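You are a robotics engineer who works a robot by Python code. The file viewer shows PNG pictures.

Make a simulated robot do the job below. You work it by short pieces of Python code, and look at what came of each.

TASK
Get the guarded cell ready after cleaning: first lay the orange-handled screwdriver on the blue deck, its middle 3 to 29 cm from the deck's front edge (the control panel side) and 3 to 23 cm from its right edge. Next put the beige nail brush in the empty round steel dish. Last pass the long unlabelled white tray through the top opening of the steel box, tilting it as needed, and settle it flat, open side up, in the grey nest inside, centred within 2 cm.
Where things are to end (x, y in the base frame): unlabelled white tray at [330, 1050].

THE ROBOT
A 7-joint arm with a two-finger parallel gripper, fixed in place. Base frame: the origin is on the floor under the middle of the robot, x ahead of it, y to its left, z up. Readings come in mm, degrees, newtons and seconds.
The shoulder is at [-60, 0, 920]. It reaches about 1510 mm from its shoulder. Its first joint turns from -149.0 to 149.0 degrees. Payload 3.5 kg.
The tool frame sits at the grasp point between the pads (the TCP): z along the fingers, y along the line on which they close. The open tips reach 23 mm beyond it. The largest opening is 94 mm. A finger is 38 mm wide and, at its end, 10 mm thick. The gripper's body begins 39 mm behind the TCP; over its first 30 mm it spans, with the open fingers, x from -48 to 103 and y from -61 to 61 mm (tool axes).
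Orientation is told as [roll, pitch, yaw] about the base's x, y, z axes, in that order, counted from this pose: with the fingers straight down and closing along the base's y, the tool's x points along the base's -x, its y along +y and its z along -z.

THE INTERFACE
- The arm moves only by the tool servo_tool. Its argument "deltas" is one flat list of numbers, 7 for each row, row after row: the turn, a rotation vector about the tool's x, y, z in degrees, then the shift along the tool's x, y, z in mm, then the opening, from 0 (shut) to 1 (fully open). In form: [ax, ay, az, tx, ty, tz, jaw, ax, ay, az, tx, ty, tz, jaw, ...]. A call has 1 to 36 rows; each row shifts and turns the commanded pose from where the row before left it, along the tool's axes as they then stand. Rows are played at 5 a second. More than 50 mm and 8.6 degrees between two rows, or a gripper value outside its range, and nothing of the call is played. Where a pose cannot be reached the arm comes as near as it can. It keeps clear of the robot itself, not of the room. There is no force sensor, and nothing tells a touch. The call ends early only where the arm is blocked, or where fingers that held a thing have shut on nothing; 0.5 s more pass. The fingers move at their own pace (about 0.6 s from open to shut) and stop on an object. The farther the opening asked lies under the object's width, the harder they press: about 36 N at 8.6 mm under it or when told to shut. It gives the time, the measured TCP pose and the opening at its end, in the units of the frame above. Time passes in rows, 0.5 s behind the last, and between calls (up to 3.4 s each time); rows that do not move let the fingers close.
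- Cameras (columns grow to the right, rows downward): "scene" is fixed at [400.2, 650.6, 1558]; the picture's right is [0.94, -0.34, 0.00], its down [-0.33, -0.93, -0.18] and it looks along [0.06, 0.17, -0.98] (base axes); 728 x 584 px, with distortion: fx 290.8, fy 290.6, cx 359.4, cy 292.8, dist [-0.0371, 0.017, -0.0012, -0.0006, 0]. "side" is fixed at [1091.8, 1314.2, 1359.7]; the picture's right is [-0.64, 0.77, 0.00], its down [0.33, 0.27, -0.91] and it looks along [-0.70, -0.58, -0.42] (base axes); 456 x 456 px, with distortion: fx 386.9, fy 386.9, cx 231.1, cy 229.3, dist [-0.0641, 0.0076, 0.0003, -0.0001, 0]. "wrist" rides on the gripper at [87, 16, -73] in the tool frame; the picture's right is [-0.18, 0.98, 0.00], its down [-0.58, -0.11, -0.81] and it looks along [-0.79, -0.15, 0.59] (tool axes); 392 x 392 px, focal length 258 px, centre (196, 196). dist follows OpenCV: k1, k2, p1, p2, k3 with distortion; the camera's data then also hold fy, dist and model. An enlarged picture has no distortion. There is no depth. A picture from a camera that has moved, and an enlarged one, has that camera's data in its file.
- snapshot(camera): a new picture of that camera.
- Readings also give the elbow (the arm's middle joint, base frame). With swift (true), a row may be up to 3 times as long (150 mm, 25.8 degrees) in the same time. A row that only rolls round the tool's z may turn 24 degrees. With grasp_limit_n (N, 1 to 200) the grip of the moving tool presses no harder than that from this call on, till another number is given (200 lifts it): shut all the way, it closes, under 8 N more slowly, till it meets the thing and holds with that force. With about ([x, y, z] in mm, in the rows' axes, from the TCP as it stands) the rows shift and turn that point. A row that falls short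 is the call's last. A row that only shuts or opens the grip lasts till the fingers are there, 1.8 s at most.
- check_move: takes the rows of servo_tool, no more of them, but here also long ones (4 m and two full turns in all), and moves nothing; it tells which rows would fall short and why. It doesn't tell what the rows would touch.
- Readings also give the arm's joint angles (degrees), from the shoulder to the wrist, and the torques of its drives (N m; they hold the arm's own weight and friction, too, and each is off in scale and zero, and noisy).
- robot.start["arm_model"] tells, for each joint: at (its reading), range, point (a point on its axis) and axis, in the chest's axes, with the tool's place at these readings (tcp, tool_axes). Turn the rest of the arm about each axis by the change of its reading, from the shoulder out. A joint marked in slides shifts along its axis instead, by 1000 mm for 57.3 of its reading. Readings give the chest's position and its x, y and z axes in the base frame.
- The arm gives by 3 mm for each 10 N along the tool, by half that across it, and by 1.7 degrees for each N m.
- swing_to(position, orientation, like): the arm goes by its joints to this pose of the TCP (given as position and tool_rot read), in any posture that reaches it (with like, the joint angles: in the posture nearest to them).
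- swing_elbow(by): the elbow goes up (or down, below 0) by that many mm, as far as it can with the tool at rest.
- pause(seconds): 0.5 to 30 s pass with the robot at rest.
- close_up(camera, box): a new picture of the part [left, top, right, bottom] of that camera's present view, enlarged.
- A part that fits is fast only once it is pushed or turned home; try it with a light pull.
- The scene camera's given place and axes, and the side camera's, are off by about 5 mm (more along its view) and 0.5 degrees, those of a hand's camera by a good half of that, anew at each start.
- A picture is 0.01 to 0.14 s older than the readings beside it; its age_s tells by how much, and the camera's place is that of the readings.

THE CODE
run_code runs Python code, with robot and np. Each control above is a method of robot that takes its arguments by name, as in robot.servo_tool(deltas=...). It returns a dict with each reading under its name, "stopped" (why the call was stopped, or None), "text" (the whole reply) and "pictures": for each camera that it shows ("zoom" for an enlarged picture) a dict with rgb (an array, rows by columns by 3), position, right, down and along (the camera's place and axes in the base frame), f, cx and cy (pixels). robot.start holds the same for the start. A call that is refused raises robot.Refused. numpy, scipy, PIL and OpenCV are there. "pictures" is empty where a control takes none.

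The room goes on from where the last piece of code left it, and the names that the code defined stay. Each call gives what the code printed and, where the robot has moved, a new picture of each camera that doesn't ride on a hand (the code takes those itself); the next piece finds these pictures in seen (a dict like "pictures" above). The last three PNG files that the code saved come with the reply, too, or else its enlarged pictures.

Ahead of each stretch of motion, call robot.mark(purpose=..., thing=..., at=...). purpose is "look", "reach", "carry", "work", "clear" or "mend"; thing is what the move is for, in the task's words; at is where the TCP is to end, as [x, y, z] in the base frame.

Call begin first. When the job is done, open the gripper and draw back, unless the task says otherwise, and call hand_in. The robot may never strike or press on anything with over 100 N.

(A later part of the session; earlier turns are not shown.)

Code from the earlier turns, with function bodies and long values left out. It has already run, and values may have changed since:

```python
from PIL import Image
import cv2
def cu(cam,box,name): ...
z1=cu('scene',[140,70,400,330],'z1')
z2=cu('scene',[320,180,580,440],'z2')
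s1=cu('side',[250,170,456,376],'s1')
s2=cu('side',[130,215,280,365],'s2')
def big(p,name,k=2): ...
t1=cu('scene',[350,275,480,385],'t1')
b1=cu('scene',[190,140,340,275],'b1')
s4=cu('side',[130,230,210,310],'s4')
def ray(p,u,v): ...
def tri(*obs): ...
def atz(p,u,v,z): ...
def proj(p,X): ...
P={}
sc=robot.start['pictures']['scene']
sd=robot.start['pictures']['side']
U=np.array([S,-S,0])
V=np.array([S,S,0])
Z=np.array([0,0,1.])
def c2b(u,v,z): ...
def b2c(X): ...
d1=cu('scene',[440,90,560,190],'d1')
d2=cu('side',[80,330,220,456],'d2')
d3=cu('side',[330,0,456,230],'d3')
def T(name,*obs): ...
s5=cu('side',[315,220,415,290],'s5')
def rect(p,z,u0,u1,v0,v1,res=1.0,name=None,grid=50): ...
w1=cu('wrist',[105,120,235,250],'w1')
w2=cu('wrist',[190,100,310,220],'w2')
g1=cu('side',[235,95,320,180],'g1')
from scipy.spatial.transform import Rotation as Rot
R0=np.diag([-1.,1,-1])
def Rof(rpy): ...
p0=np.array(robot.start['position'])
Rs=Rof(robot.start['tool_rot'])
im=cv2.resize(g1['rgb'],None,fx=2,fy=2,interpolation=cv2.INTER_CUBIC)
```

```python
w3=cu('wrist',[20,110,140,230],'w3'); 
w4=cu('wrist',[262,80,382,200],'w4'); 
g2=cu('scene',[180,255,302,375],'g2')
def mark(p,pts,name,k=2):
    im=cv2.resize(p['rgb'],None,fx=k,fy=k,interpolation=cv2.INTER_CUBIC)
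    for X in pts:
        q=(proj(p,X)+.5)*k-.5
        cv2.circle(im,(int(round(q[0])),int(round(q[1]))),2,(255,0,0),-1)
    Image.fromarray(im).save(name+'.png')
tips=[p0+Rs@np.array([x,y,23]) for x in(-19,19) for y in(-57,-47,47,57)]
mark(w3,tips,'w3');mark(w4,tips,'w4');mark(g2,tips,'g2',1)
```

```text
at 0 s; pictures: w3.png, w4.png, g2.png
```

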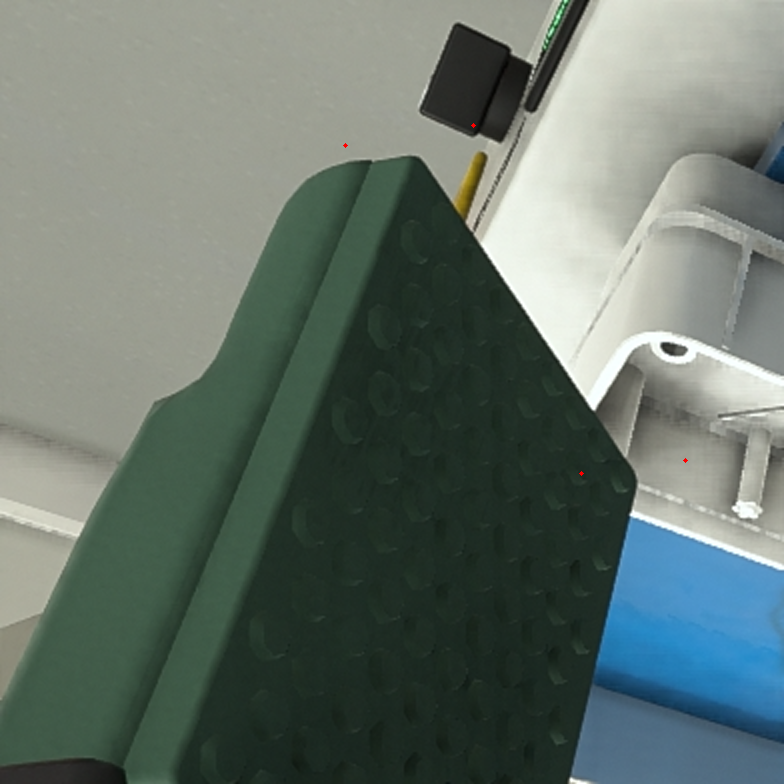

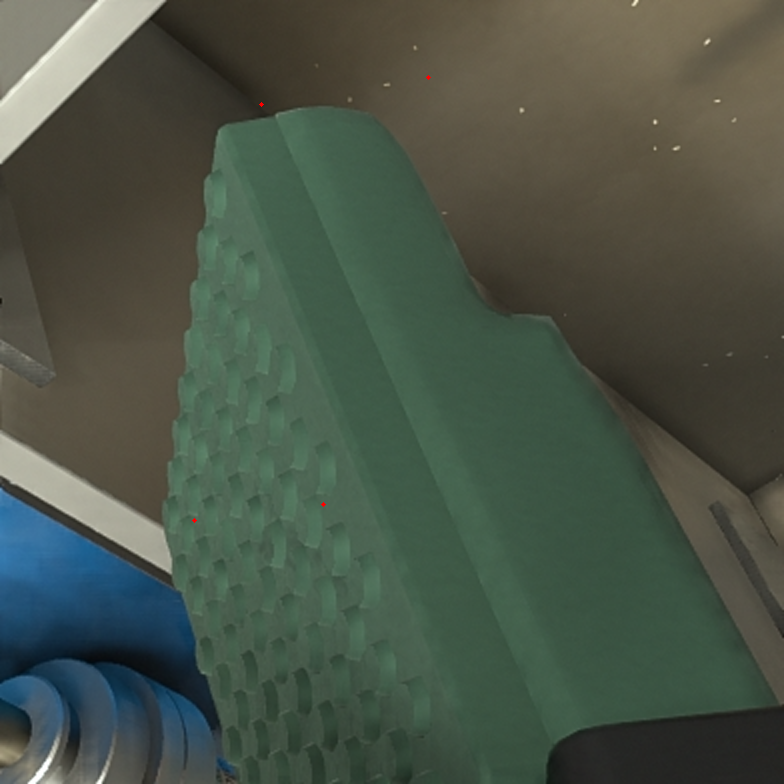

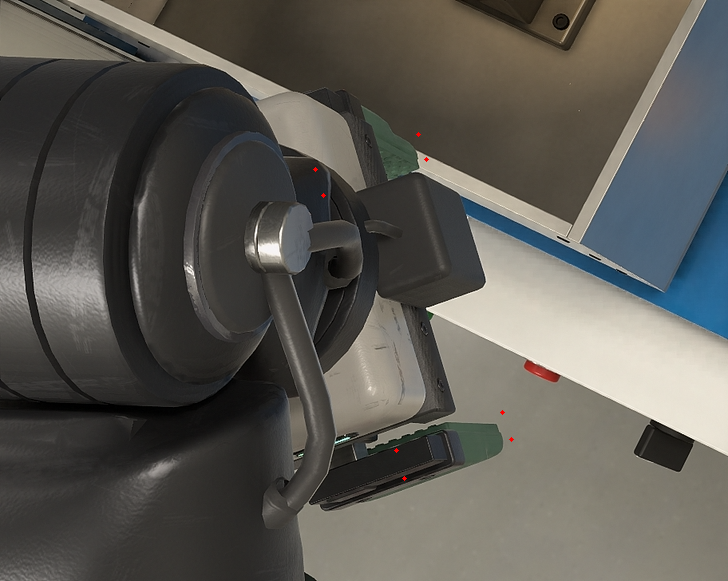

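```python
from scipy.optimize import least_squares
def h(x,y): return ((x+.5)/2-.5,(y+.5)/2-.5)
def camof(p):
    if np.allclose(p['position'],sc['position'],atol=.2): return 0
    if np.allclose(p['position'],sd['position'],atol=.2): return 1
    return 2
OBS={
'bfl':[(t1,367,76),(s4,*h(556,561)),(w1,*h(658,485))],
'bfr':[(t1,472,123),(s4,*h(300,573)),(w1,*h(570,557))],
'bnl':[(t1,197,462),(s4,*h(584,134)),(w1,*h(110,262))],
'bnr':[(t1,305,514),(s4,*h(367,143))],
'stf':[(t1,343,256),(s4,*h(460,495))],
'stn':[(t1,293,371),(s4,*h(471,362))],
'p1':[(t1,329,163),(s4,*h(565,453))],
'p2':[(t1,433,215),(s4,*h(316,459)),(w1,*h(458,515))],
'p3':[(t1,239,370),(s4,*h(577,223))],
'p4':[(t1,345,424),(s4,*h(351,229)),(w1,*h(177,411))],
'spin':[(z2,253,201),(s4,*h(818,763)),(w2,*h(349,546))],
'boxFR':[(g2,580,243),(s1,37,57),(w2,*h(240,207))],
'boxBR':[(z1,582,176),(s1,119,219)],
'h':[(d1,82,492),(d2,*h(754,789))],
'dot':[(b1,343,428),(s5,*h(228,467))],
'npin':[(b1,359,377),(s5,*h(266,465))],
'bh1':[(b1,129,353),(s5,*h(623,354))],
'sdhole':[(b1,246,141),(s5,*h(753,376))],
'sdneck':[(b1,398,233),(s5,*h(396,469))],
'bolt':[(z2,441,156),(d2,*h(180,254))],
'gl1':[(z2,171,195),(s2,329,207)],'gl2':[(z2,118,171),(s2,417,204)],
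}
TIP=[(w3,h(417,155),1,-1,p0,Rs),(w3,h(638,475),-1,-1,p0,Rs),(w4,h(219,125),1,1,p0,Rs),(w4,h(168,535),-1,1,p0,Rs),
(g1,h(217,716),-1,-1,p0,Rs),(g1,h(300,688),1,-1,p0,Rs),(g1,h(533,786),-1,1,p0,Rs),(g2,(497,424),-1,-1,p0,Rs),(g2,(419,168),-1,1,p0,Rs)]
COR=np.zeros((3,6))
def fix(p,C=None):
    if p.get('fixed'): return p
    c=(COR if C is None else C)[camof(p)]
    M=np.array([p['right'],p['down'],p['along']]).T
    q=dict(p);q['position']=p['position']+M@c[:3]
    M=M@Rot.from_rotvec(c[3:],degrees=True).as_matrix()
    q['right'],q['down'],q['along']=M.T;q['fixed']=True
    return q
def aerr(p,uv,X,C):
    q=fix(p,C);return (proj(q,X)-np.array(uv))/q['f']*np.linalg.norm(X-q['position'])
LEVEL=[('bfl','bnl'),('bfr','bnr'),('bfl','bfr'),('boxFR','boxBR'),('stf','stn')]
def BA():
    global COR,PT
    names=list(OBS);X0=np.array([tri(*OBS[n])[0] for n in names])
    def res(x):
        C=x[:18].reshape(3,6);abc=x[18:21];X=x[21:].reshape(-1,3);r=[]
        r+=list((C[:2]/np.array([4,4,7,.4,.4,.4])).ravel());r+=list(C[2]/np.array([2.2,2.2,3.5,.25,.25,.25]))
        r+=list((abc-[18.7,47.7,22.7])/[.6,.6,.6])
        for n,Xi in zip(names,X):
            for p,u,v in OBS[n]: r+=list(aerr(p,(u,v),Xi,C)/.6)
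        for p,uv,sx,sy,pp,RR in TIP: r+=list(aerr(p,uv,pp+RR@(abc*[sx,sy,1]),C)/(.4 if camof(p)==2 else 1.))
        for a,b in LEVEL: r.append((X[names.index(a),2]-X[names.index(b),2])/.6)
        return np.array(r)
    s=least_squares(res,np.r_[np.zeros(18),18.7,47.7,22.7,X0.ravel()],loss='soft_l1',f_scale=2)
    COR=s.x[:18].reshape(3,6);PT=dict(zip(names,s.x[21:].reshape(-1,3)))
    with np.printoptions(precision=2): print(COR,s.x[18:21],s.cost)
    for n in names: print(n,b2c(PT[n]),[round(float(np.linalg.norm(aerr(p,(u,v),PT[n],COR))),1) for p,u,v in OBS[n]])
    print([np.round(aerr(p,uv,pp+RR@(s.x[18:21]*[sx,sy,1]),COR),1) for p,uv,sx,sy,pp,RR in TIP])
BA()
print(b2c([330,1050,0]))
```

```text
[[-2.01 -3.52 -3.91  0.1   0.56 -0.16]
 [ 1.22  3.61  4.72 -0.08 -0.09 -0.11]
 [ 3.11 -0.78 -0.27  0.17  0.03  0.26]] [18.71 47.91 22.62] 11.772122305179941
bfl [-105.7  929.6  866.7] [0.3, 0.5, 0.4]
bfr [-53.2 930.1 866.8] [0.2, 0.3, 0.2]
bnl [-105.4  736.1  866.7] [0.2, 0.1, 0.2]
bnr [-52.8 735.9 866.6] [0.1, 0.2]
stf [-79.1 852.3 836.3] [0.5, 0.5]
stn [-78.7 792.7 836.3] [0.2, 0.2]
p1 [-105.5  884.7  865.4] [0.1, 0.1]
p2 [-52.6 883.2 866. ] [0.3, 0.2, 0.3]
p3 [-105.   780.8  865.8] [0.0, 0.0]
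p4 [-52.1 779.4 866. ] [0.1, 0.1, 0.2]
spin [-157.1  967.1  839.9] [0.5, 0.2, 0.5]
boxFR [-337.9  755.6 1004.4] [0.3, 0.4, 0.1]
boxBR [-338.5 1136.6 1004.4] [0.3, 0.3]
h [-138.9 1305.9  800.4] [0.1, 0.1]
dot [-508.9  877.2  878.7] [0.1, 0.1]
npin [-507.7  905.   894.9] [0.1, 0.2]
bh1 [-629.1  860.2  900.7] [0.2, 0.3]
sdhole [-595.4  981.9  958.7] [0.0, 0.1]
sdneck [-509.   978.6  934.7] [0.1, 0.1]
bolt [  31.2 1128.6  812.2] [0.0, 0.0]
gl1 [-245.5  930.9  847.9] [0.9, 1.0]
gl2 [-314.7  930.9  846.8] [0.2, 0.2]
[array([ 0.1, -0.1]), array([0.1, 0.3]), array([0.2, 0.1]), array([-0.2, -0.2]), array([-0.2,  0.5]), array([0.3, 0.2]), array([0.2, 0.1]), array([-0.5,  0.2]), array([-0.2,  0. ])]
[-509.1  975.8    0. ]
at 0 s; pictures: none, as the robot has not moved
```

```python
def TF(*obs):
    X,e=tri(*[(fix(p),u,v) for p,u,v in obs]);return b2c(X),e
def AZ(p,u,v,z): return b2c(atz(fix(p),u,v,z))
print('tip',TF((b1,563,316),(s1,139,201)))
print('blade',TF((b1,540,303),(s5,*h(56,513))))
print('frame bb',TF((z1,254,211),(d3,*h(618,838))))
print('frame bolt',TF((sc,126,54),(d3,*h(681,402))))
k1=cu('scene',[300,245,422,355],'k1')
k2=cu('side',[190,235,268,313],'k2'); big(k2,'k2')
k3=cu('scene',[432,235,560,345],'k3')
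a=rect(fix(b1),940,-630,-390,920,1040,0.3,None,20)
b=rect(fix(k1),830,-330,-90,790,910,0.3,None,20)
Image.fromarray(np.vstack([a,b])).save('r1.png')
_=rect(fix(z2),800,-150,260,660,1160,0.55,'r2',50)
big(k2,'k2')
```

```text
tip (array([-408.6,  977.4,  925.8]), [0.5, 0.5])
blade (array([-423.1,  978.5,  926.4]), [0.2, 0.2])
frame bb (array([-585. ,  954.3, 1033.1]), [0.0, 0.0])
frame bolt (array([-581.2,  939.6, 1269.9]), [0.3, 0.3])
at 0 s; pictures: r1.png, r2.png, k2.png
```

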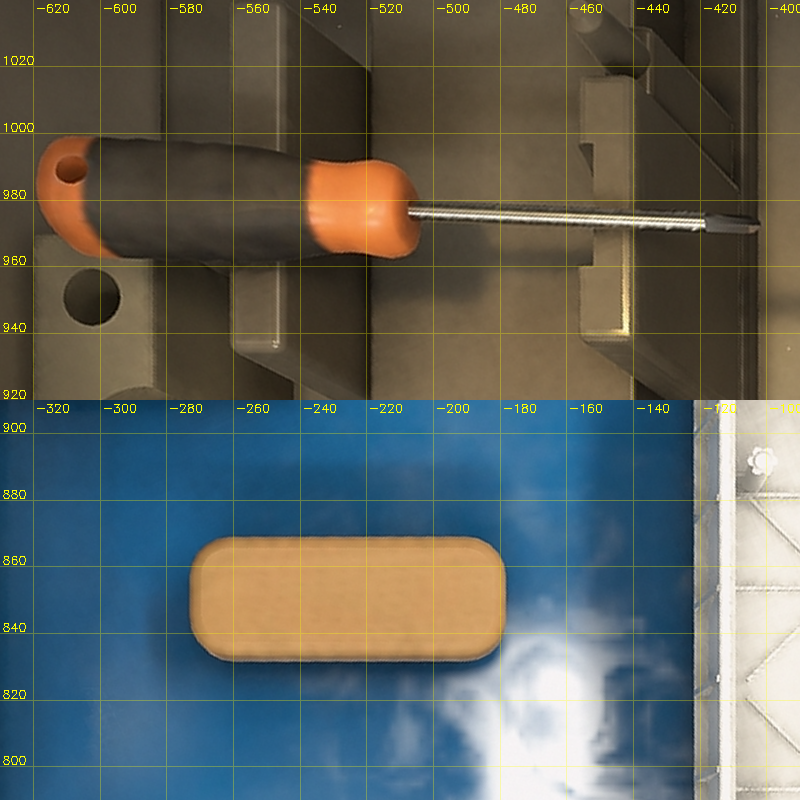

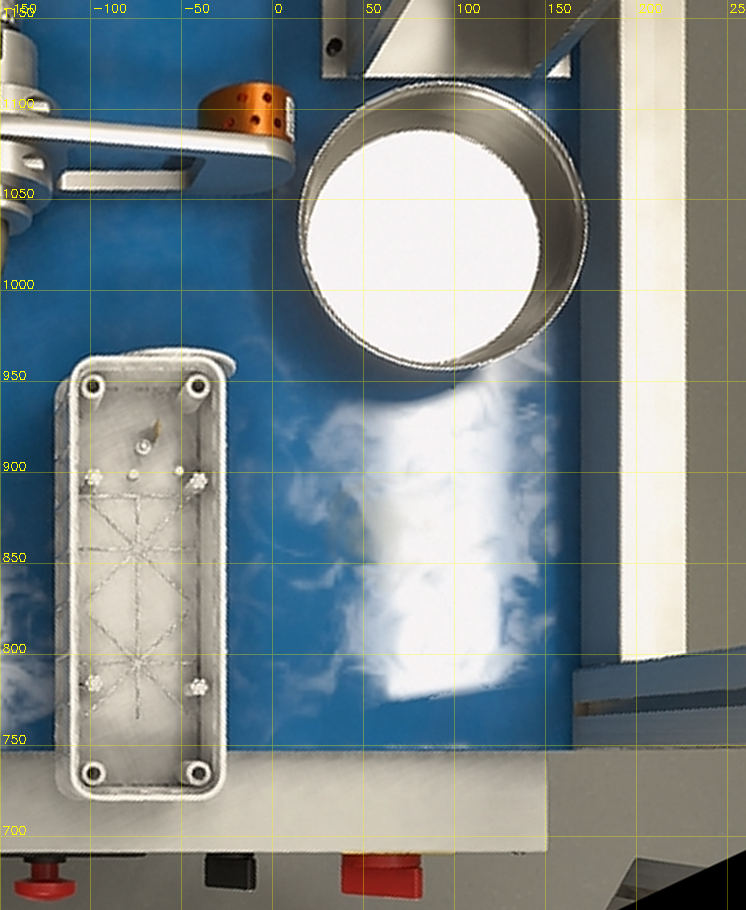

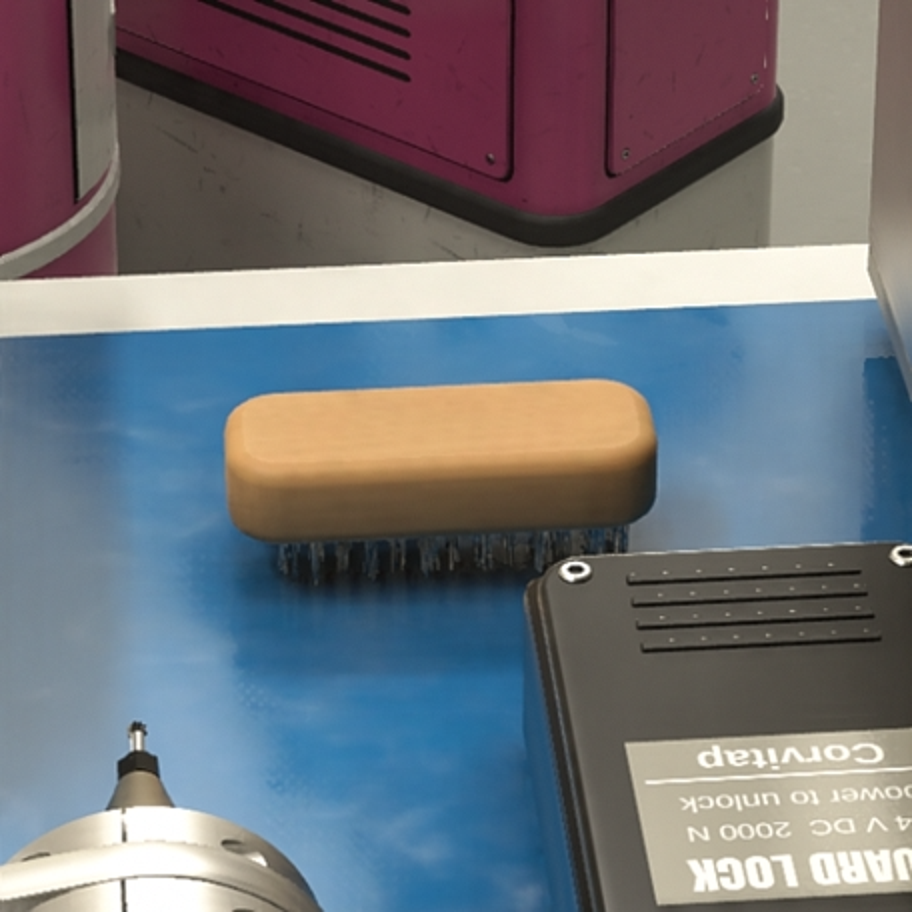

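```python
from scipy.interpolate import PchipInterpolator
from scipy.spatial.transform import Slerp
cur={'p':p0.copy(),'R':Rs.copy(),'jaw':1.0}
def RC(yaw,lean_u=0,lean_v=0):
    # lean_u: top of the tool leans to +u ; lean_v: to +v
    return Rot.from_rotvec(lean_u*V-lean_v*U,degrees=True).as_matrix()@Rof([0,0,yaw])
def plan(wps,vmax=42,wmax=7.8,acc=14,vend=5,blend=40):
    # wps: (cell pos, R, jaw); corners are rounded
    Ps=[cur['p']]+[c2b(*w[0]) for w in wps];Rl=[cur['R']]+[w[1] for w in wps];J=[cur['jaw']]+[w[2] for w in wps]
    Ps=np.array(Ps);rv=np.array([Rot.from_matrix(Rl[0].T@R).as_rotvec(degrees=True) for R in Rl])
    seg=np.maximum(np.linalg.norm(np.diff(Ps,axis=0),axis=1),np.linalg.norm(np.diff(rv,axis=0),axis=1)*vmax/wmax)+1e-3
    Q=np.c_[Ps,rv,J];pts=[Q[0]]
    for i in range(1,len(Q)-1):
        b=blend[i-1] if isinstance(blend,(list,tuple)) else blend
        a=Q[i]+(Q[i-1]-Q[i])*min(b/seg[i-1],.5 if i>1 else .9);c=Q[i]+(Q[i+1]-Q[i])*min(b/seg[i],.5 if i<len(Q)-2 else .9)
        for t in np.linspace(0,1,15): pts.append((1-t)**2*a+2*t*(1-t)*Q[i]+t*t*c)
    pts.append(Q[-1]);pts=np.array(pts)
    d=np.diff(pts,axis=0);s=np.r_[0,np.cumsum(np.maximum(np.linalg.norm(d[:,:3],axis=1),np.linalg.norm(d[:,3:6],axis=1)*vmax/wmax)+1e-6)]
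    L=s[-1];n=1
    while True:
        k=np.arange(n);v=np.minimum(np.minimum(vmax,acc*(k+.7)),vend+acc*.7*(n-1-k))
        if v.sum()>=L:break
        n+=1
    ss=np.cumsum(v)*L/v.sum()
    q=np.array([np.interp(ss,s,pts[:,j]) for j in range(7)]).T
    rows=[];p,R=cur['p'],cur['R'];poses=[]
    for r in q:
        Rn=Rl[0]@Rot.from_rotvec(r[3:6],degrees=True).as_matrix()
        rows.append(list(Rot.from_matrix(R.T@Rn).as_rotvec(degrees=True))+list(R.T@(r[:3]-p))+[float(np.clip(r[6],0,1))])
        p,R=r[:3],Rn;poses.append((p,R))
    return np.array(rows),poses
def play(rows,**kw):
    r=robot.servo_tool(deltas=[float(x) for x in np.ravel(rows)],**kw)
    cur['p']=np.array(r['position'],float);cur['R']=Rof(r['tool_rot']);cur['jaw']=float(np.ravel(rows)[-1])
    print('stopped',r['stopped'],'cell',b2c(cur['p']),'rot',r['tool_rot'],'w',r['width'],'q',r['joint angles'],'tq',r['joint torques'])
    return r
Rsd=RC(135,5.3)
up=np.array([np.sin(np.radians(5.3)),0,np.cos(np.radians(5.3))])
Gsd=np.array([-543,978.7,937.9])+12.5*up
pre=Gsd+70*up+[6,0,0]
rows,poses=plan([([-510,975,1090],Rsd,.66),(pre,Rsd,.66)])
print(len(rows));print(np.array([b2c(p) for p,R in poses]))
print(robot.check_move(deltas=[float(x) for x in rows.ravel()])['text'])
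```

```text
23
[[-363.6  709.8 1097.2]
 [-368.2  718.1 1097. ]
 [-375.5  731.4 1096.6]
 [-383.7  746.1 1096.2]
 [-391.8  760.9 1095.8]
 [-399.9  775.6 1095.4]
 [-408.1  790.4 1095. ]
 [-416.2  805.1 1094.6]
 [-424.4  819.9 1094.2]
 [-432.5  834.6 1093.8]
 [-440.6  849.4 1093.4]
 [-448.8  864.1 1093. ]
 [-456.9  878.8 1092.6]
 [-465.1  893.6 1092.2]
 [-473.2  908.3 1091.8]
 [-481.3  923.1 1091.4]
 [-489.5  937.8 1091. ]
 [-497.6  952.6 1090.6]
 [-506.6  967.5 1087.2]
 [-518.   976.3 1060.6]
 [-524.4  977.7 1038.1]
 [-528.1  978.5 1024.6]
 [-529.4  978.7 1020. ]]
every row is in reach
at 0 s; pictures: scene, side
```

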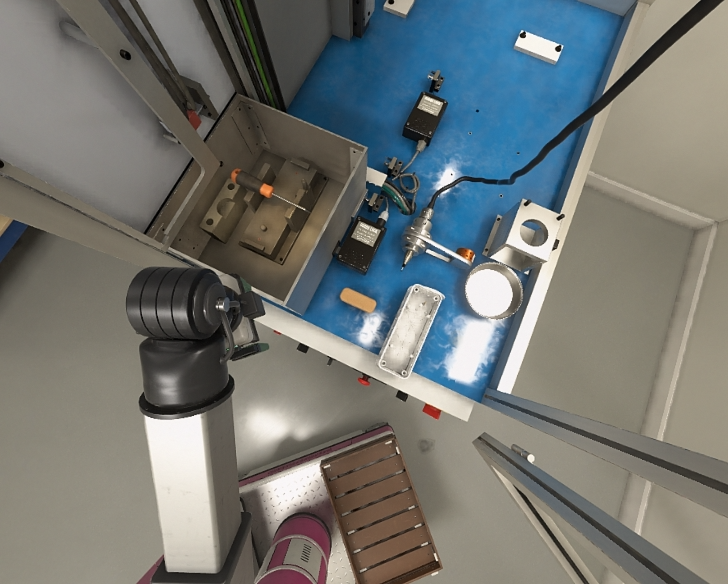

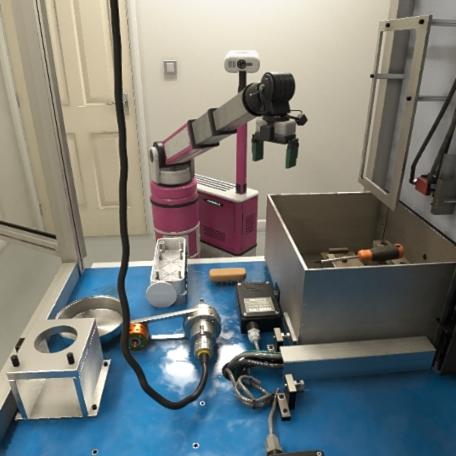

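```python
robot.mark(purpose='reach',thing='orange-handled screwdriver',at=[float(x) for x in c2b(*Gsd)])
r=play(rows)
wa=robot.snapshot(camera='wrist')['pictures']['wrist']
mark(fix(wa),[PT['sdneck'],PT['sdhole'],PT['npin'],PT['dot'],PT['bh1'],c2b(-543,978.7,937.9)],'wa')
sa=cu('side',[300,100,456,290],'sa');big(sa,'sa')
```

```text
stopped None cell [-526.1  979.3 1022.3] rot [0.1, -5.1, 134.9] w 63.0 q [-69.6, 103.8, 16.2, 19.0, 4.9, -101.6, -64.2] tq [1.23, 39.4, 10.97, 8.99, 0.18, 0.28, -0.01]
at 6 s; pictures: scene, side, wa.png, sa.png
```

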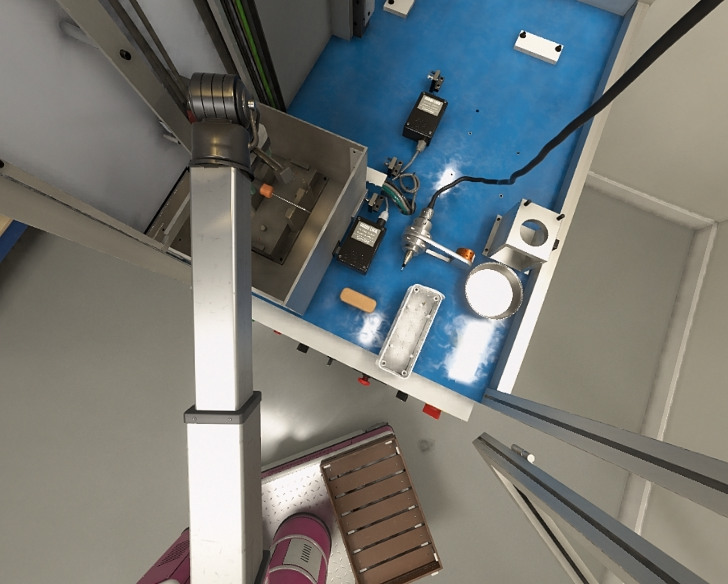

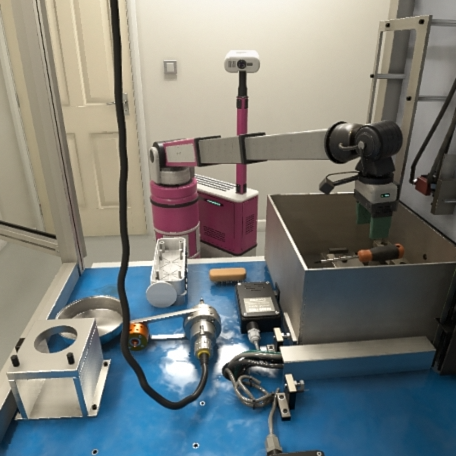

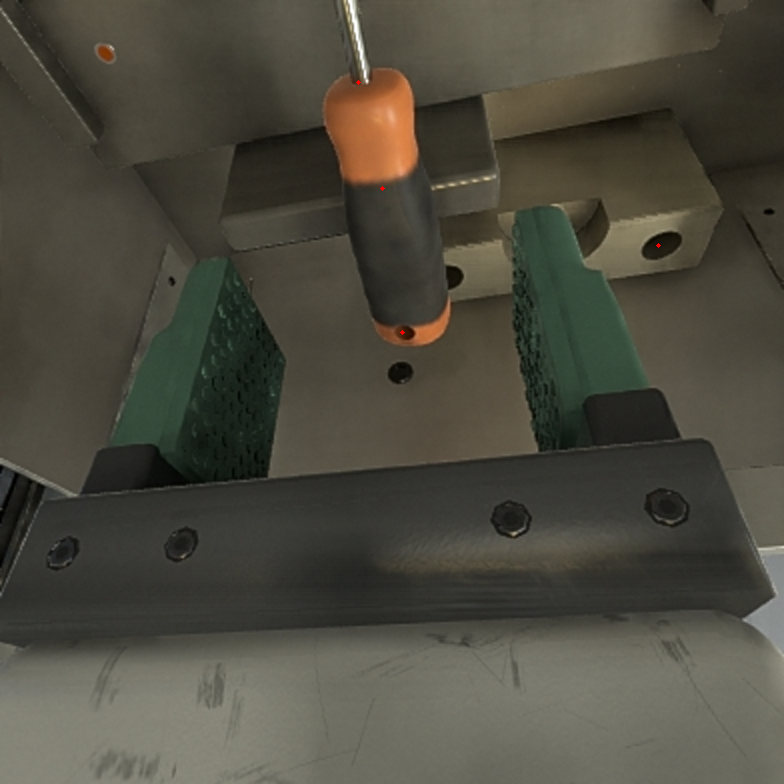

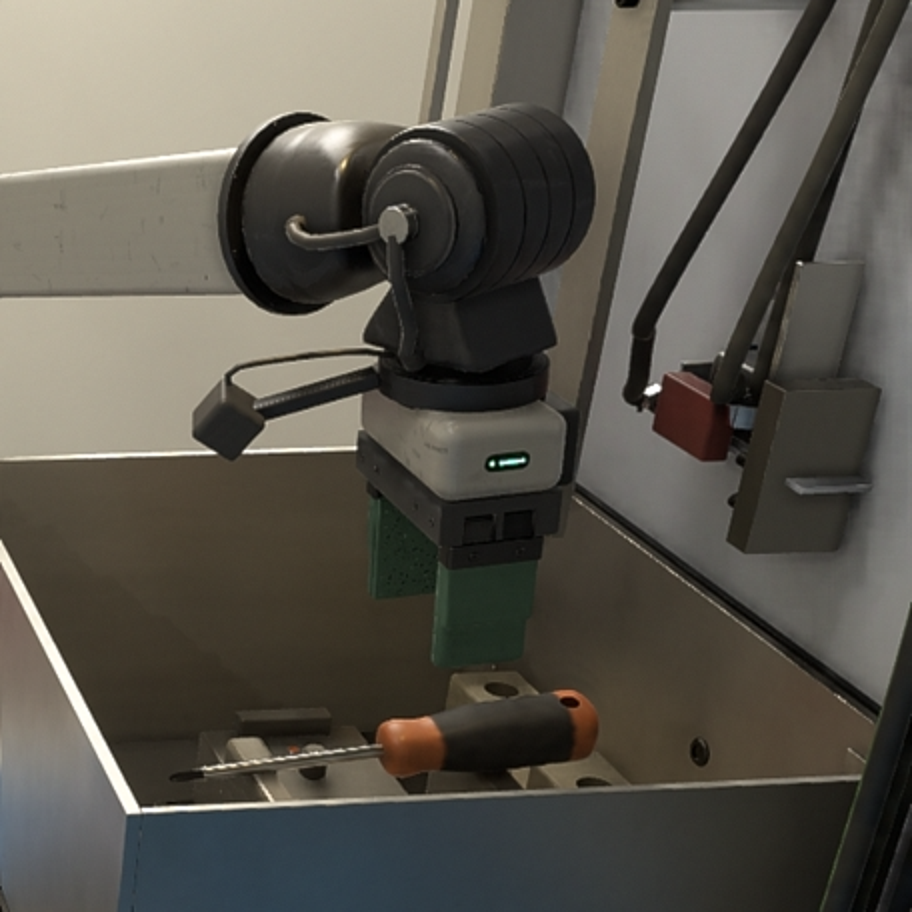

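```python
r=robot.snapshot(camera='wrist');print(r['text'])
print(r.keys())
print('far dot',TF((b1,501,147),(wa,*h(105,52))))
print('Lwall front right top',TF((b1,297,267),(wa,*h(498,178))))
print('Lwall front left top',TF((b1,275,257),(wa,*h(499,206))))
print('Lwall back left top',TF((b1,366,101),(wa,*h(236,250))))
print('neck',TF((b1,398,233),(wa,*h(361,82))))
print('hole',TF((b1,246,141),(wa,*h(405,333))))
```

```text
taken
dict_keys(['stopped', 'text', 'taken', 'pictures'])
far dot (array([-508.5, 1076.1,  878.8]), [0.4, 0.4])
Lwall front right top (array([-552.8,  938.9,  929.5]), [0.5, 0.5])
Lwall front left top (array([-566.4,  938.8,  928.8]), [0.2, 0.2])
Lwall back left top (array([-569.8, 1046.6,  924.5]), [0.2, 0.2])
neck (array([-507.5,  977.5,  938. ]), [0.1, 0.1])
hole (array([-593.3,  980.5,  961.4]), [0.3, 0.3])
at 6 s; pictures: none, as the robot has not moved
```

```python
rows,poses=plan([(Gsd+30*up,Rsd,.6),(Gsd,Rsd,.6)],vmax=25,vend=3,acc=10)
r=play(rows)
wb=robot.snapshot(camera='wrist')['pictures']['wrist']
mark(fix(wb),[PT['sdneck'],PT['sdhole'],PT['npin'],PT['dot'],PT['bh1'],c2b(-543,978.7,937.9)],'wa')
sa=cu('side',[320,200,410,290],'sa');
def tipsnow(wd): return [cur['p']+cur['R']@np.array([x,y*(wd/2+.8),22.6]) for x in(-18.7,18.7) for y in(-1,1)]
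mark(fix(sa),tipsnow(r['width']),'sa')
```

```text
stopped None cell [-542.8  977.6  950.3] rot [-0.2, -5.5, 134.9] w 56.9 q [-70.3, 100.3, 16.0, 18.7, 5.2, -97.6, -63.8] tq [0.5, 40.37, 7.5, 7.5, 0.02, 0.4, -0.02]
at 7 s; pictures: scene, side, wa.png, sa.png
```

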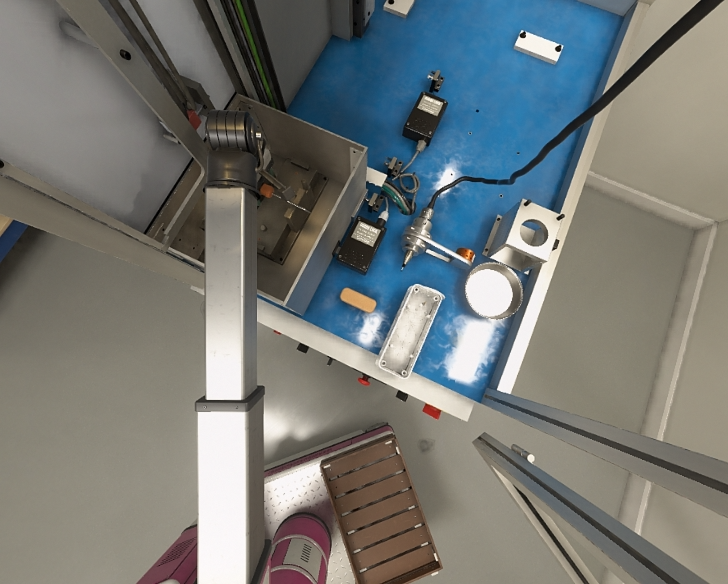

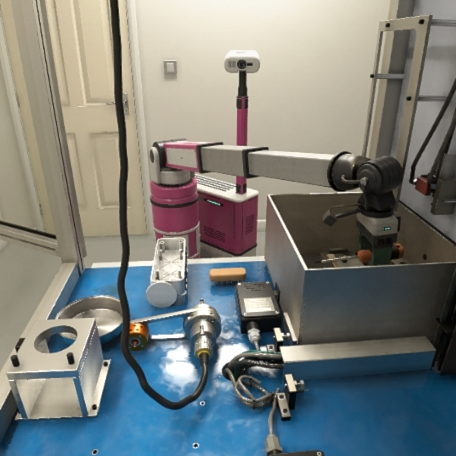

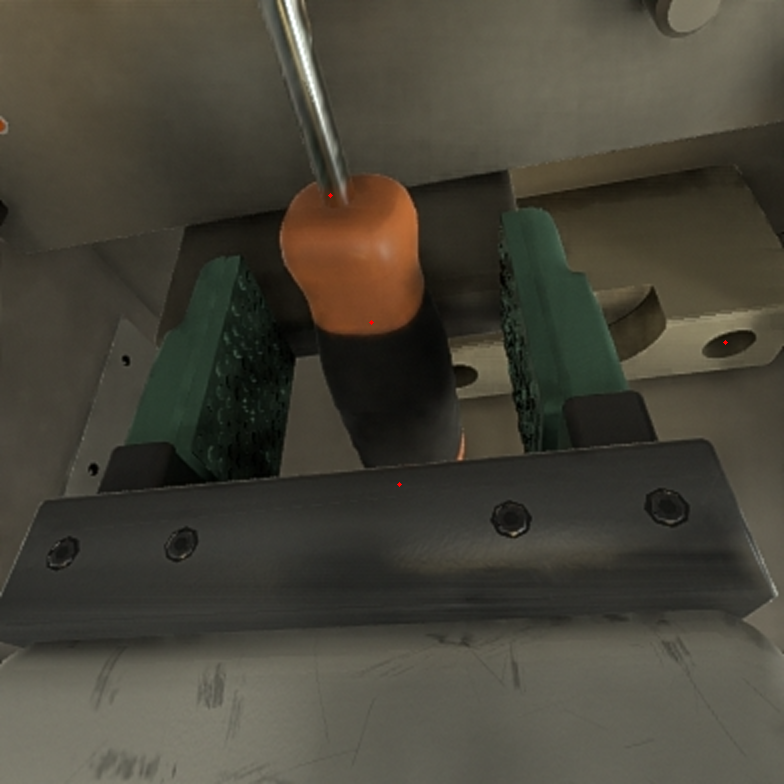

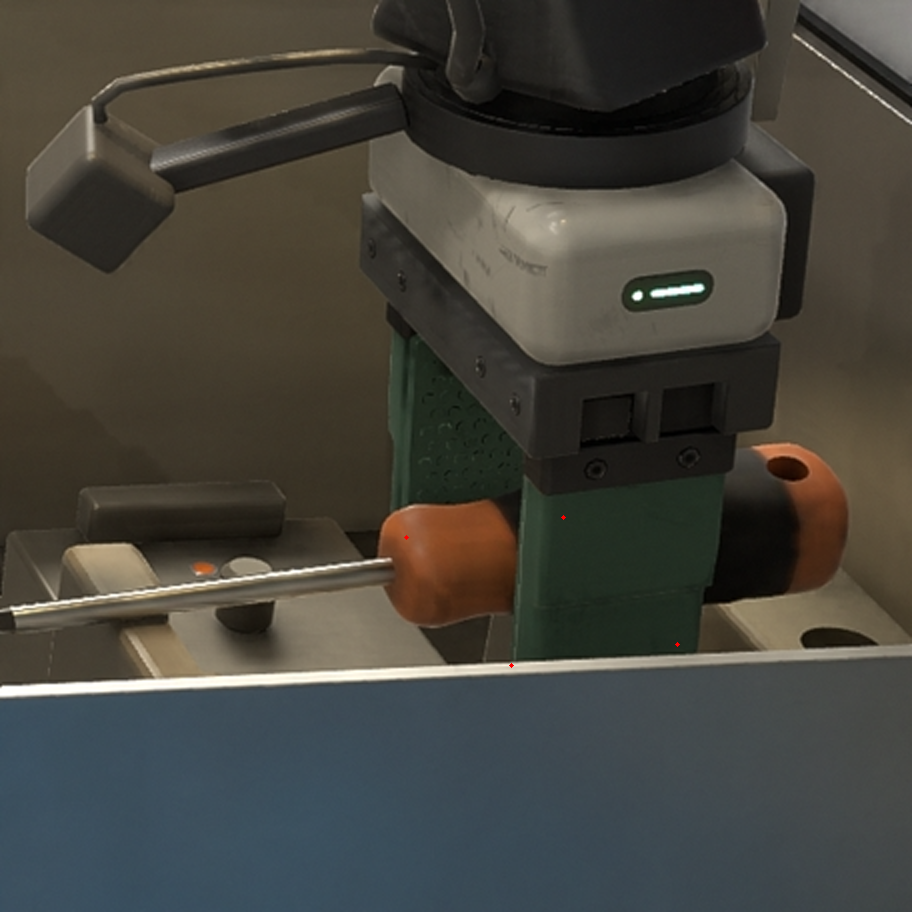

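```python
r=play([[0,0,0,0,0,0,0]])
wc=robot.snapshot(camera='wrist')['pictures']['wrist'];big(wc,'wa')
```

```text
stopped None cell [-542.4  977.9  950.7] rot [-0.1, -5.5, 134.9] w 32.2 q [-70.3, 100.3, 16.0, 18.7, 5.1, -97.8, -63.8] tq [0.09, 40.51, 7.75, 6.74, 0.2, 0.48, 0.05]
at 8 s; pictures: scene, side, wa.png
```

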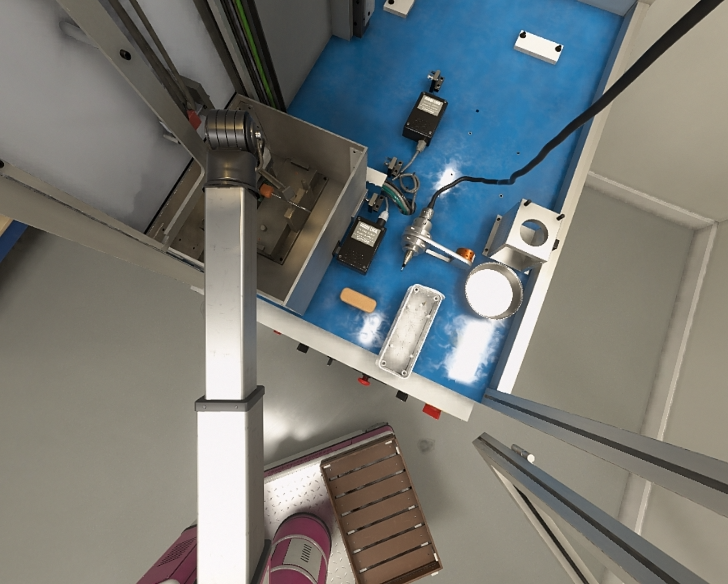

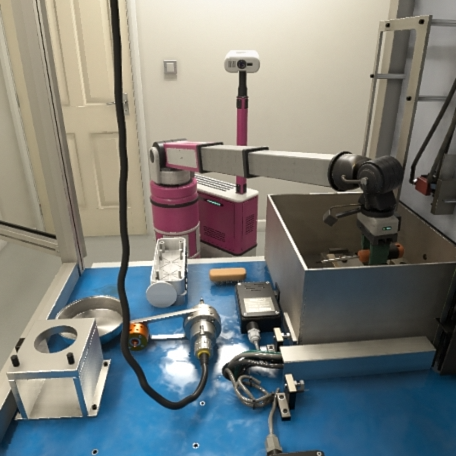

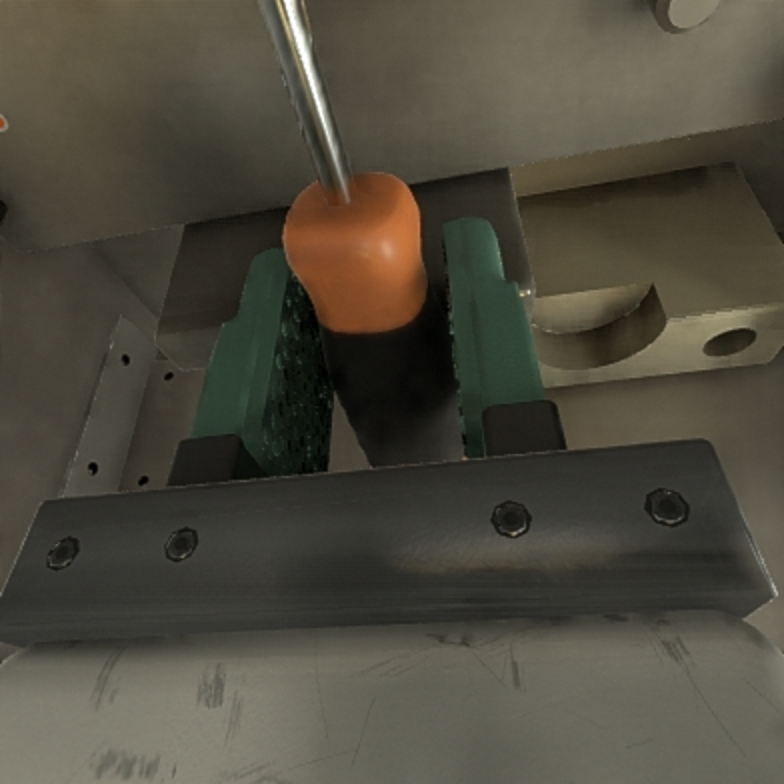

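```python
def RT(yaw,t):  # tool leaning toward its own +x by t degrees
    R=Rof([0,0,yaw]);ax=np.cross(Z,R[:,0])
    return Rot.from_rotvec(ax*t,degrees=True).as_matrix()@R
assert np.allclose(RT(135,5.3),Rsd,atol=1e-6)
Rp=RT(90,3.2);Psd=np.array([45,873,828.3])
rows,poses=plan([([-538,978.5,985],Rsd,0),([-510,980,1068],Rsd,0),([-250,930,1058],RT(116,4.5),0),([42,874,945],Rp,0),(Psd+[0,0,22],Rp,0)],blend=[20,40,80,55],vmax=45)
print(len(rows));print(np.array([np.r_[b2c(p),b2c(p+R@[134,0,12.7]),b2c(p+R@[-69,0,30])] for p,R in poses]))
print(robot.check_move(deltas=[float(x) for x in rows.ravel()])['text'])
```

```text
21
[[-541.2  978.   960.4 -409.   977.9  935.  -612.7  978.2  937.1]
 [-537.3  978.5  983.7 -405.   978.4  958.6 -608.8  978.5  960.3]
 [-526.3  979.1 1019.7 -394.   979.1  994.7 -597.8  979.1  996.2]
 [-504.1  978.  1057.6 -371.9  976.5 1032.6 -575.6  978.9 1034. ]
 [-461.8  970.7 1066.1 -329.7  962.6 1041.5 -533.1  975.1 1042.5]
 [-417.8  962.3 1064.5 -286.4  946.7 1040.1 -488.7  970.6 1040.6]
 [-373.9  953.8 1062.8 -243.4  930.9 1038.7 -444.1  966.1 1038.7]
 [-329.9  945.4 1061.1 -200.9  915.2 1037.3 -399.3  961.6 1036.9]
 [-286.1  936.9 1057.5 -159.   899.4 1034.1 -354.4  957.1 1033.1]
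 [-242.8  928.6 1049.8 -118.1  883.5 1026.7 -309.7  952.8 1025.2]
 [-200.3  920.5 1038.   -78.6  867.7 1015.4 -265.5  948.7 1013.3]
 [-159.   912.5 1022.8  -40.8  852.  1000.5 -222.2  944.9  997.8]
 [-117.9  904.7 1006.9   -3.8  836.7  985.1 -178.8  940.9  981.6]
 [ -76.8  896.8  991.    32.8  821.6  969.6 -135.2  936.8  965.5]
 [ -35.6  888.9  975.    69.   806.9  954.1  -91.3  932.5  949.4]
 [   5.1  881.1  958.1  104.4  792.6  937.6  -47.7  928.1  932.2]
 [  35.   875.3  927.3  130.2  782.3  907.1  -15.5  924.6  901.3]
 [  43.5  873.5  894.5  137.6  779.4  874.3   -6.5  923.4  868.4]
 [  44.4  873.2  870.   138.5  779.1  849.8   -5.5  923.1  843.9]
 [  44.8  873.1  855.3  138.9  778.9  835.1   -5.1  923.   829.2]
 [  45.   873.   850.3  139.1  778.9  830.1   -4.9  922.9  824.2]]
every row is in reach
at 8 s; pictures: scene, side
```

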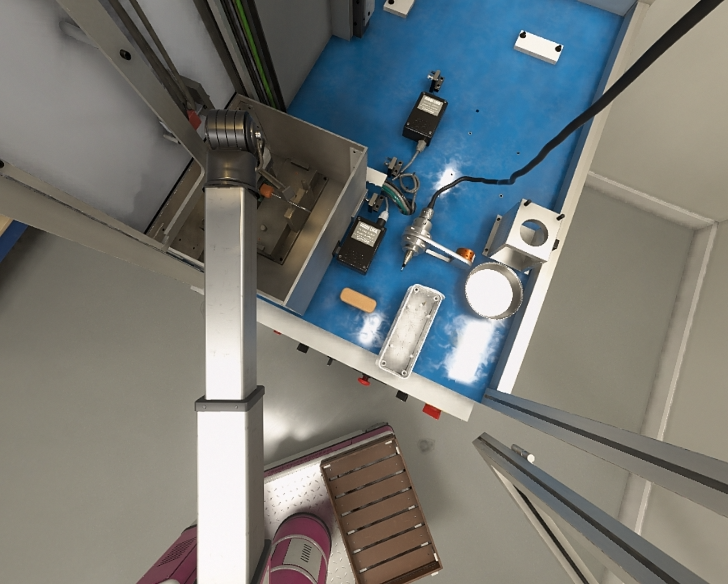

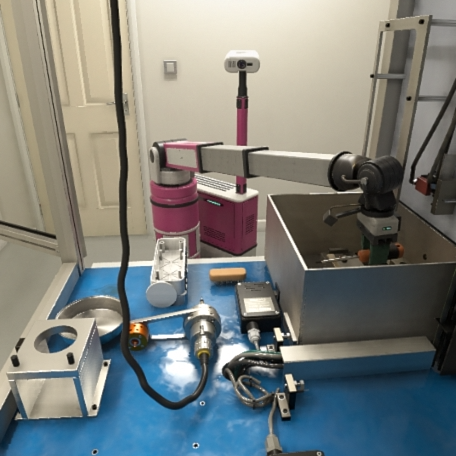

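```python
robot.mark(purpose='carry',thing='orange-handled screwdriver',at=[float(x) for x in c2b(*Psd)])
r=play(rows)
wc=robot.snapshot(camera='wrist')['pictures']['wrist']
sdp=[cur['p']+cur['R']@[x,0,12.7] for x in(134,34,-69)]
mark(fix(wc),sdp+[PT[k] for k in('bfl','bfr','p1','p2','p3','p4','spin')],'wa')
sa=cu('side',[50,225,160,335],'sa');mark(fix(sa),sdp+tipsnow(r['width']),'sa')
n1=cu('scene',[215,150,337,272],'n1')
```

```text
stopped None cell [ 43.3 876.5 847.2] rot [0.2, -3.3, 90.4] w 32.2 q [-39.1, 96.3, 9.8, 12.0, 2.7, -94.3, -51.1] tq [1.02, 33.53, 3.97, 4.79, 0.03, 0.36, -0.12]
at 13 s; pictures: scene, side, wa.png, sa.png, n1.png
```

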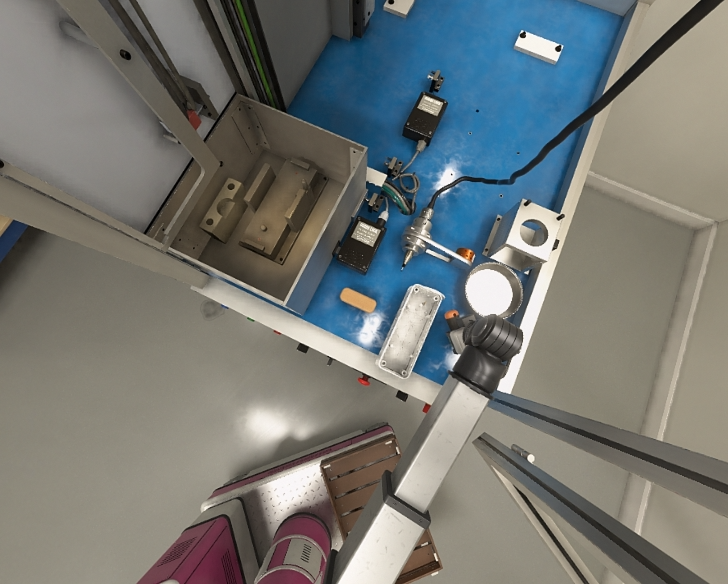

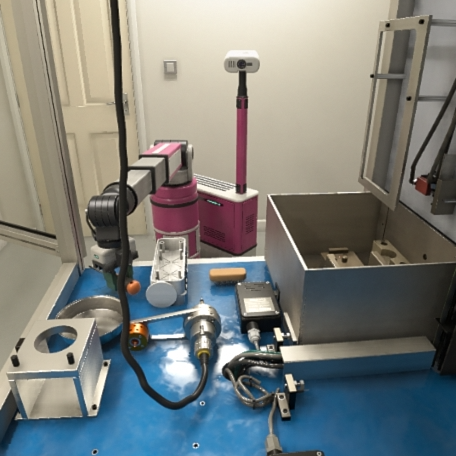

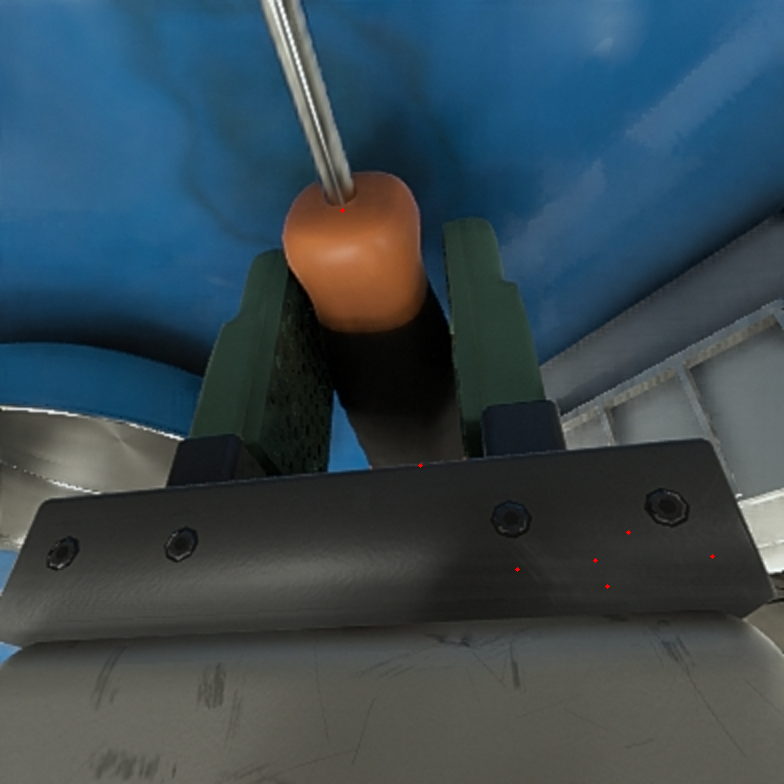

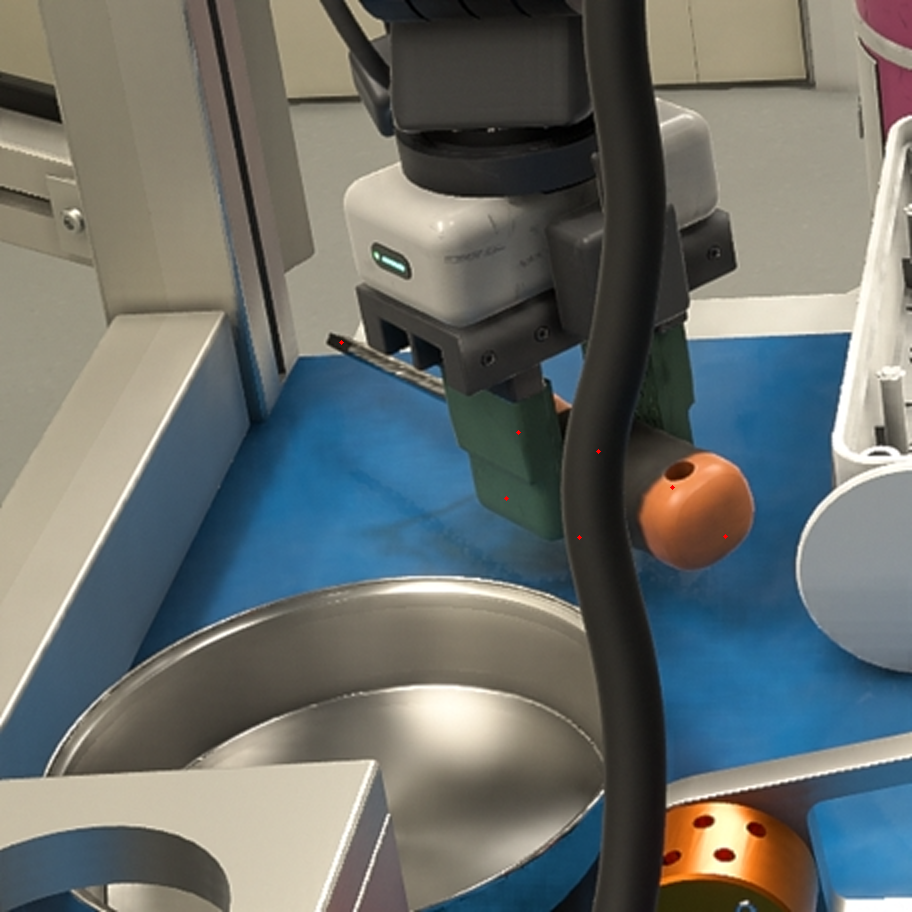

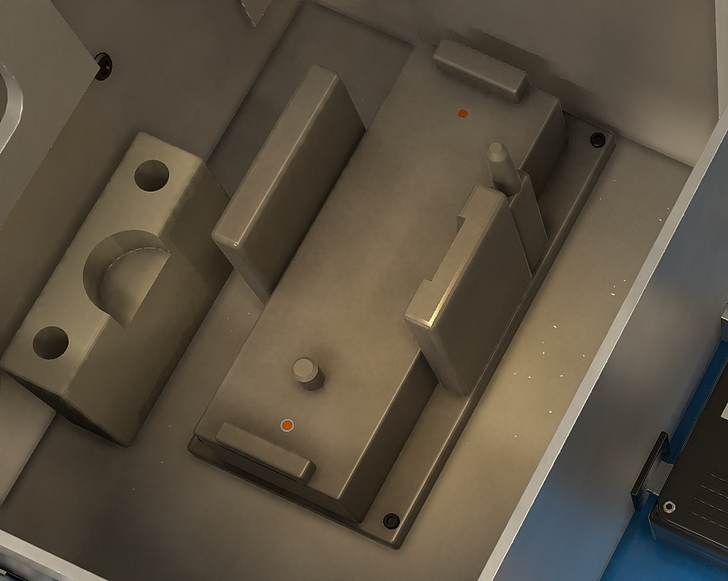

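```python
Psd=np.array([44,875,828.3])
rows,poses=plan([(Psd,Rp,0)],vmax=9,vend=2.5,acc=7)
r=play(rows)
wc=robot.snapshot(camera='wrist')['pictures']['wrist'];big(wc,'wa')
sa=cu('side',[70,240,160,330],'sa');big(sa,'sa')
for z in (828,831,834,837):
    q=proj(fix(k1),c2b(-225.5,850.3,830))
    print(z,AZ(k1,q[0],q[1],z-3),AZ(k2,*h(443,422),z))
```

```text
stopped None cell [ 45.1 874.  827.9] rot [0.1, -3.2, 89.8] w 32.2 q [-39.0, 95.2, 9.7, 11.9, 2.7, -93.2, -50.7] tq [1.06, 33.41, 3.36, 4.72, -0.13, 0.21, -0.01]
828 [-225.8  851.   825. ] [-227.3  839.4  828. ]
831 [-225.6  850.6  828. ] [-226.9  844.3  831. ]
834 [-225.4  850.2  831. ] [-226.5  849.2  834. ]
837 [-225.2  849.7  834. ] [-226.1  854.1  837. ]
at 14 s; pictures: scene, side, wa.png, sa.png
```

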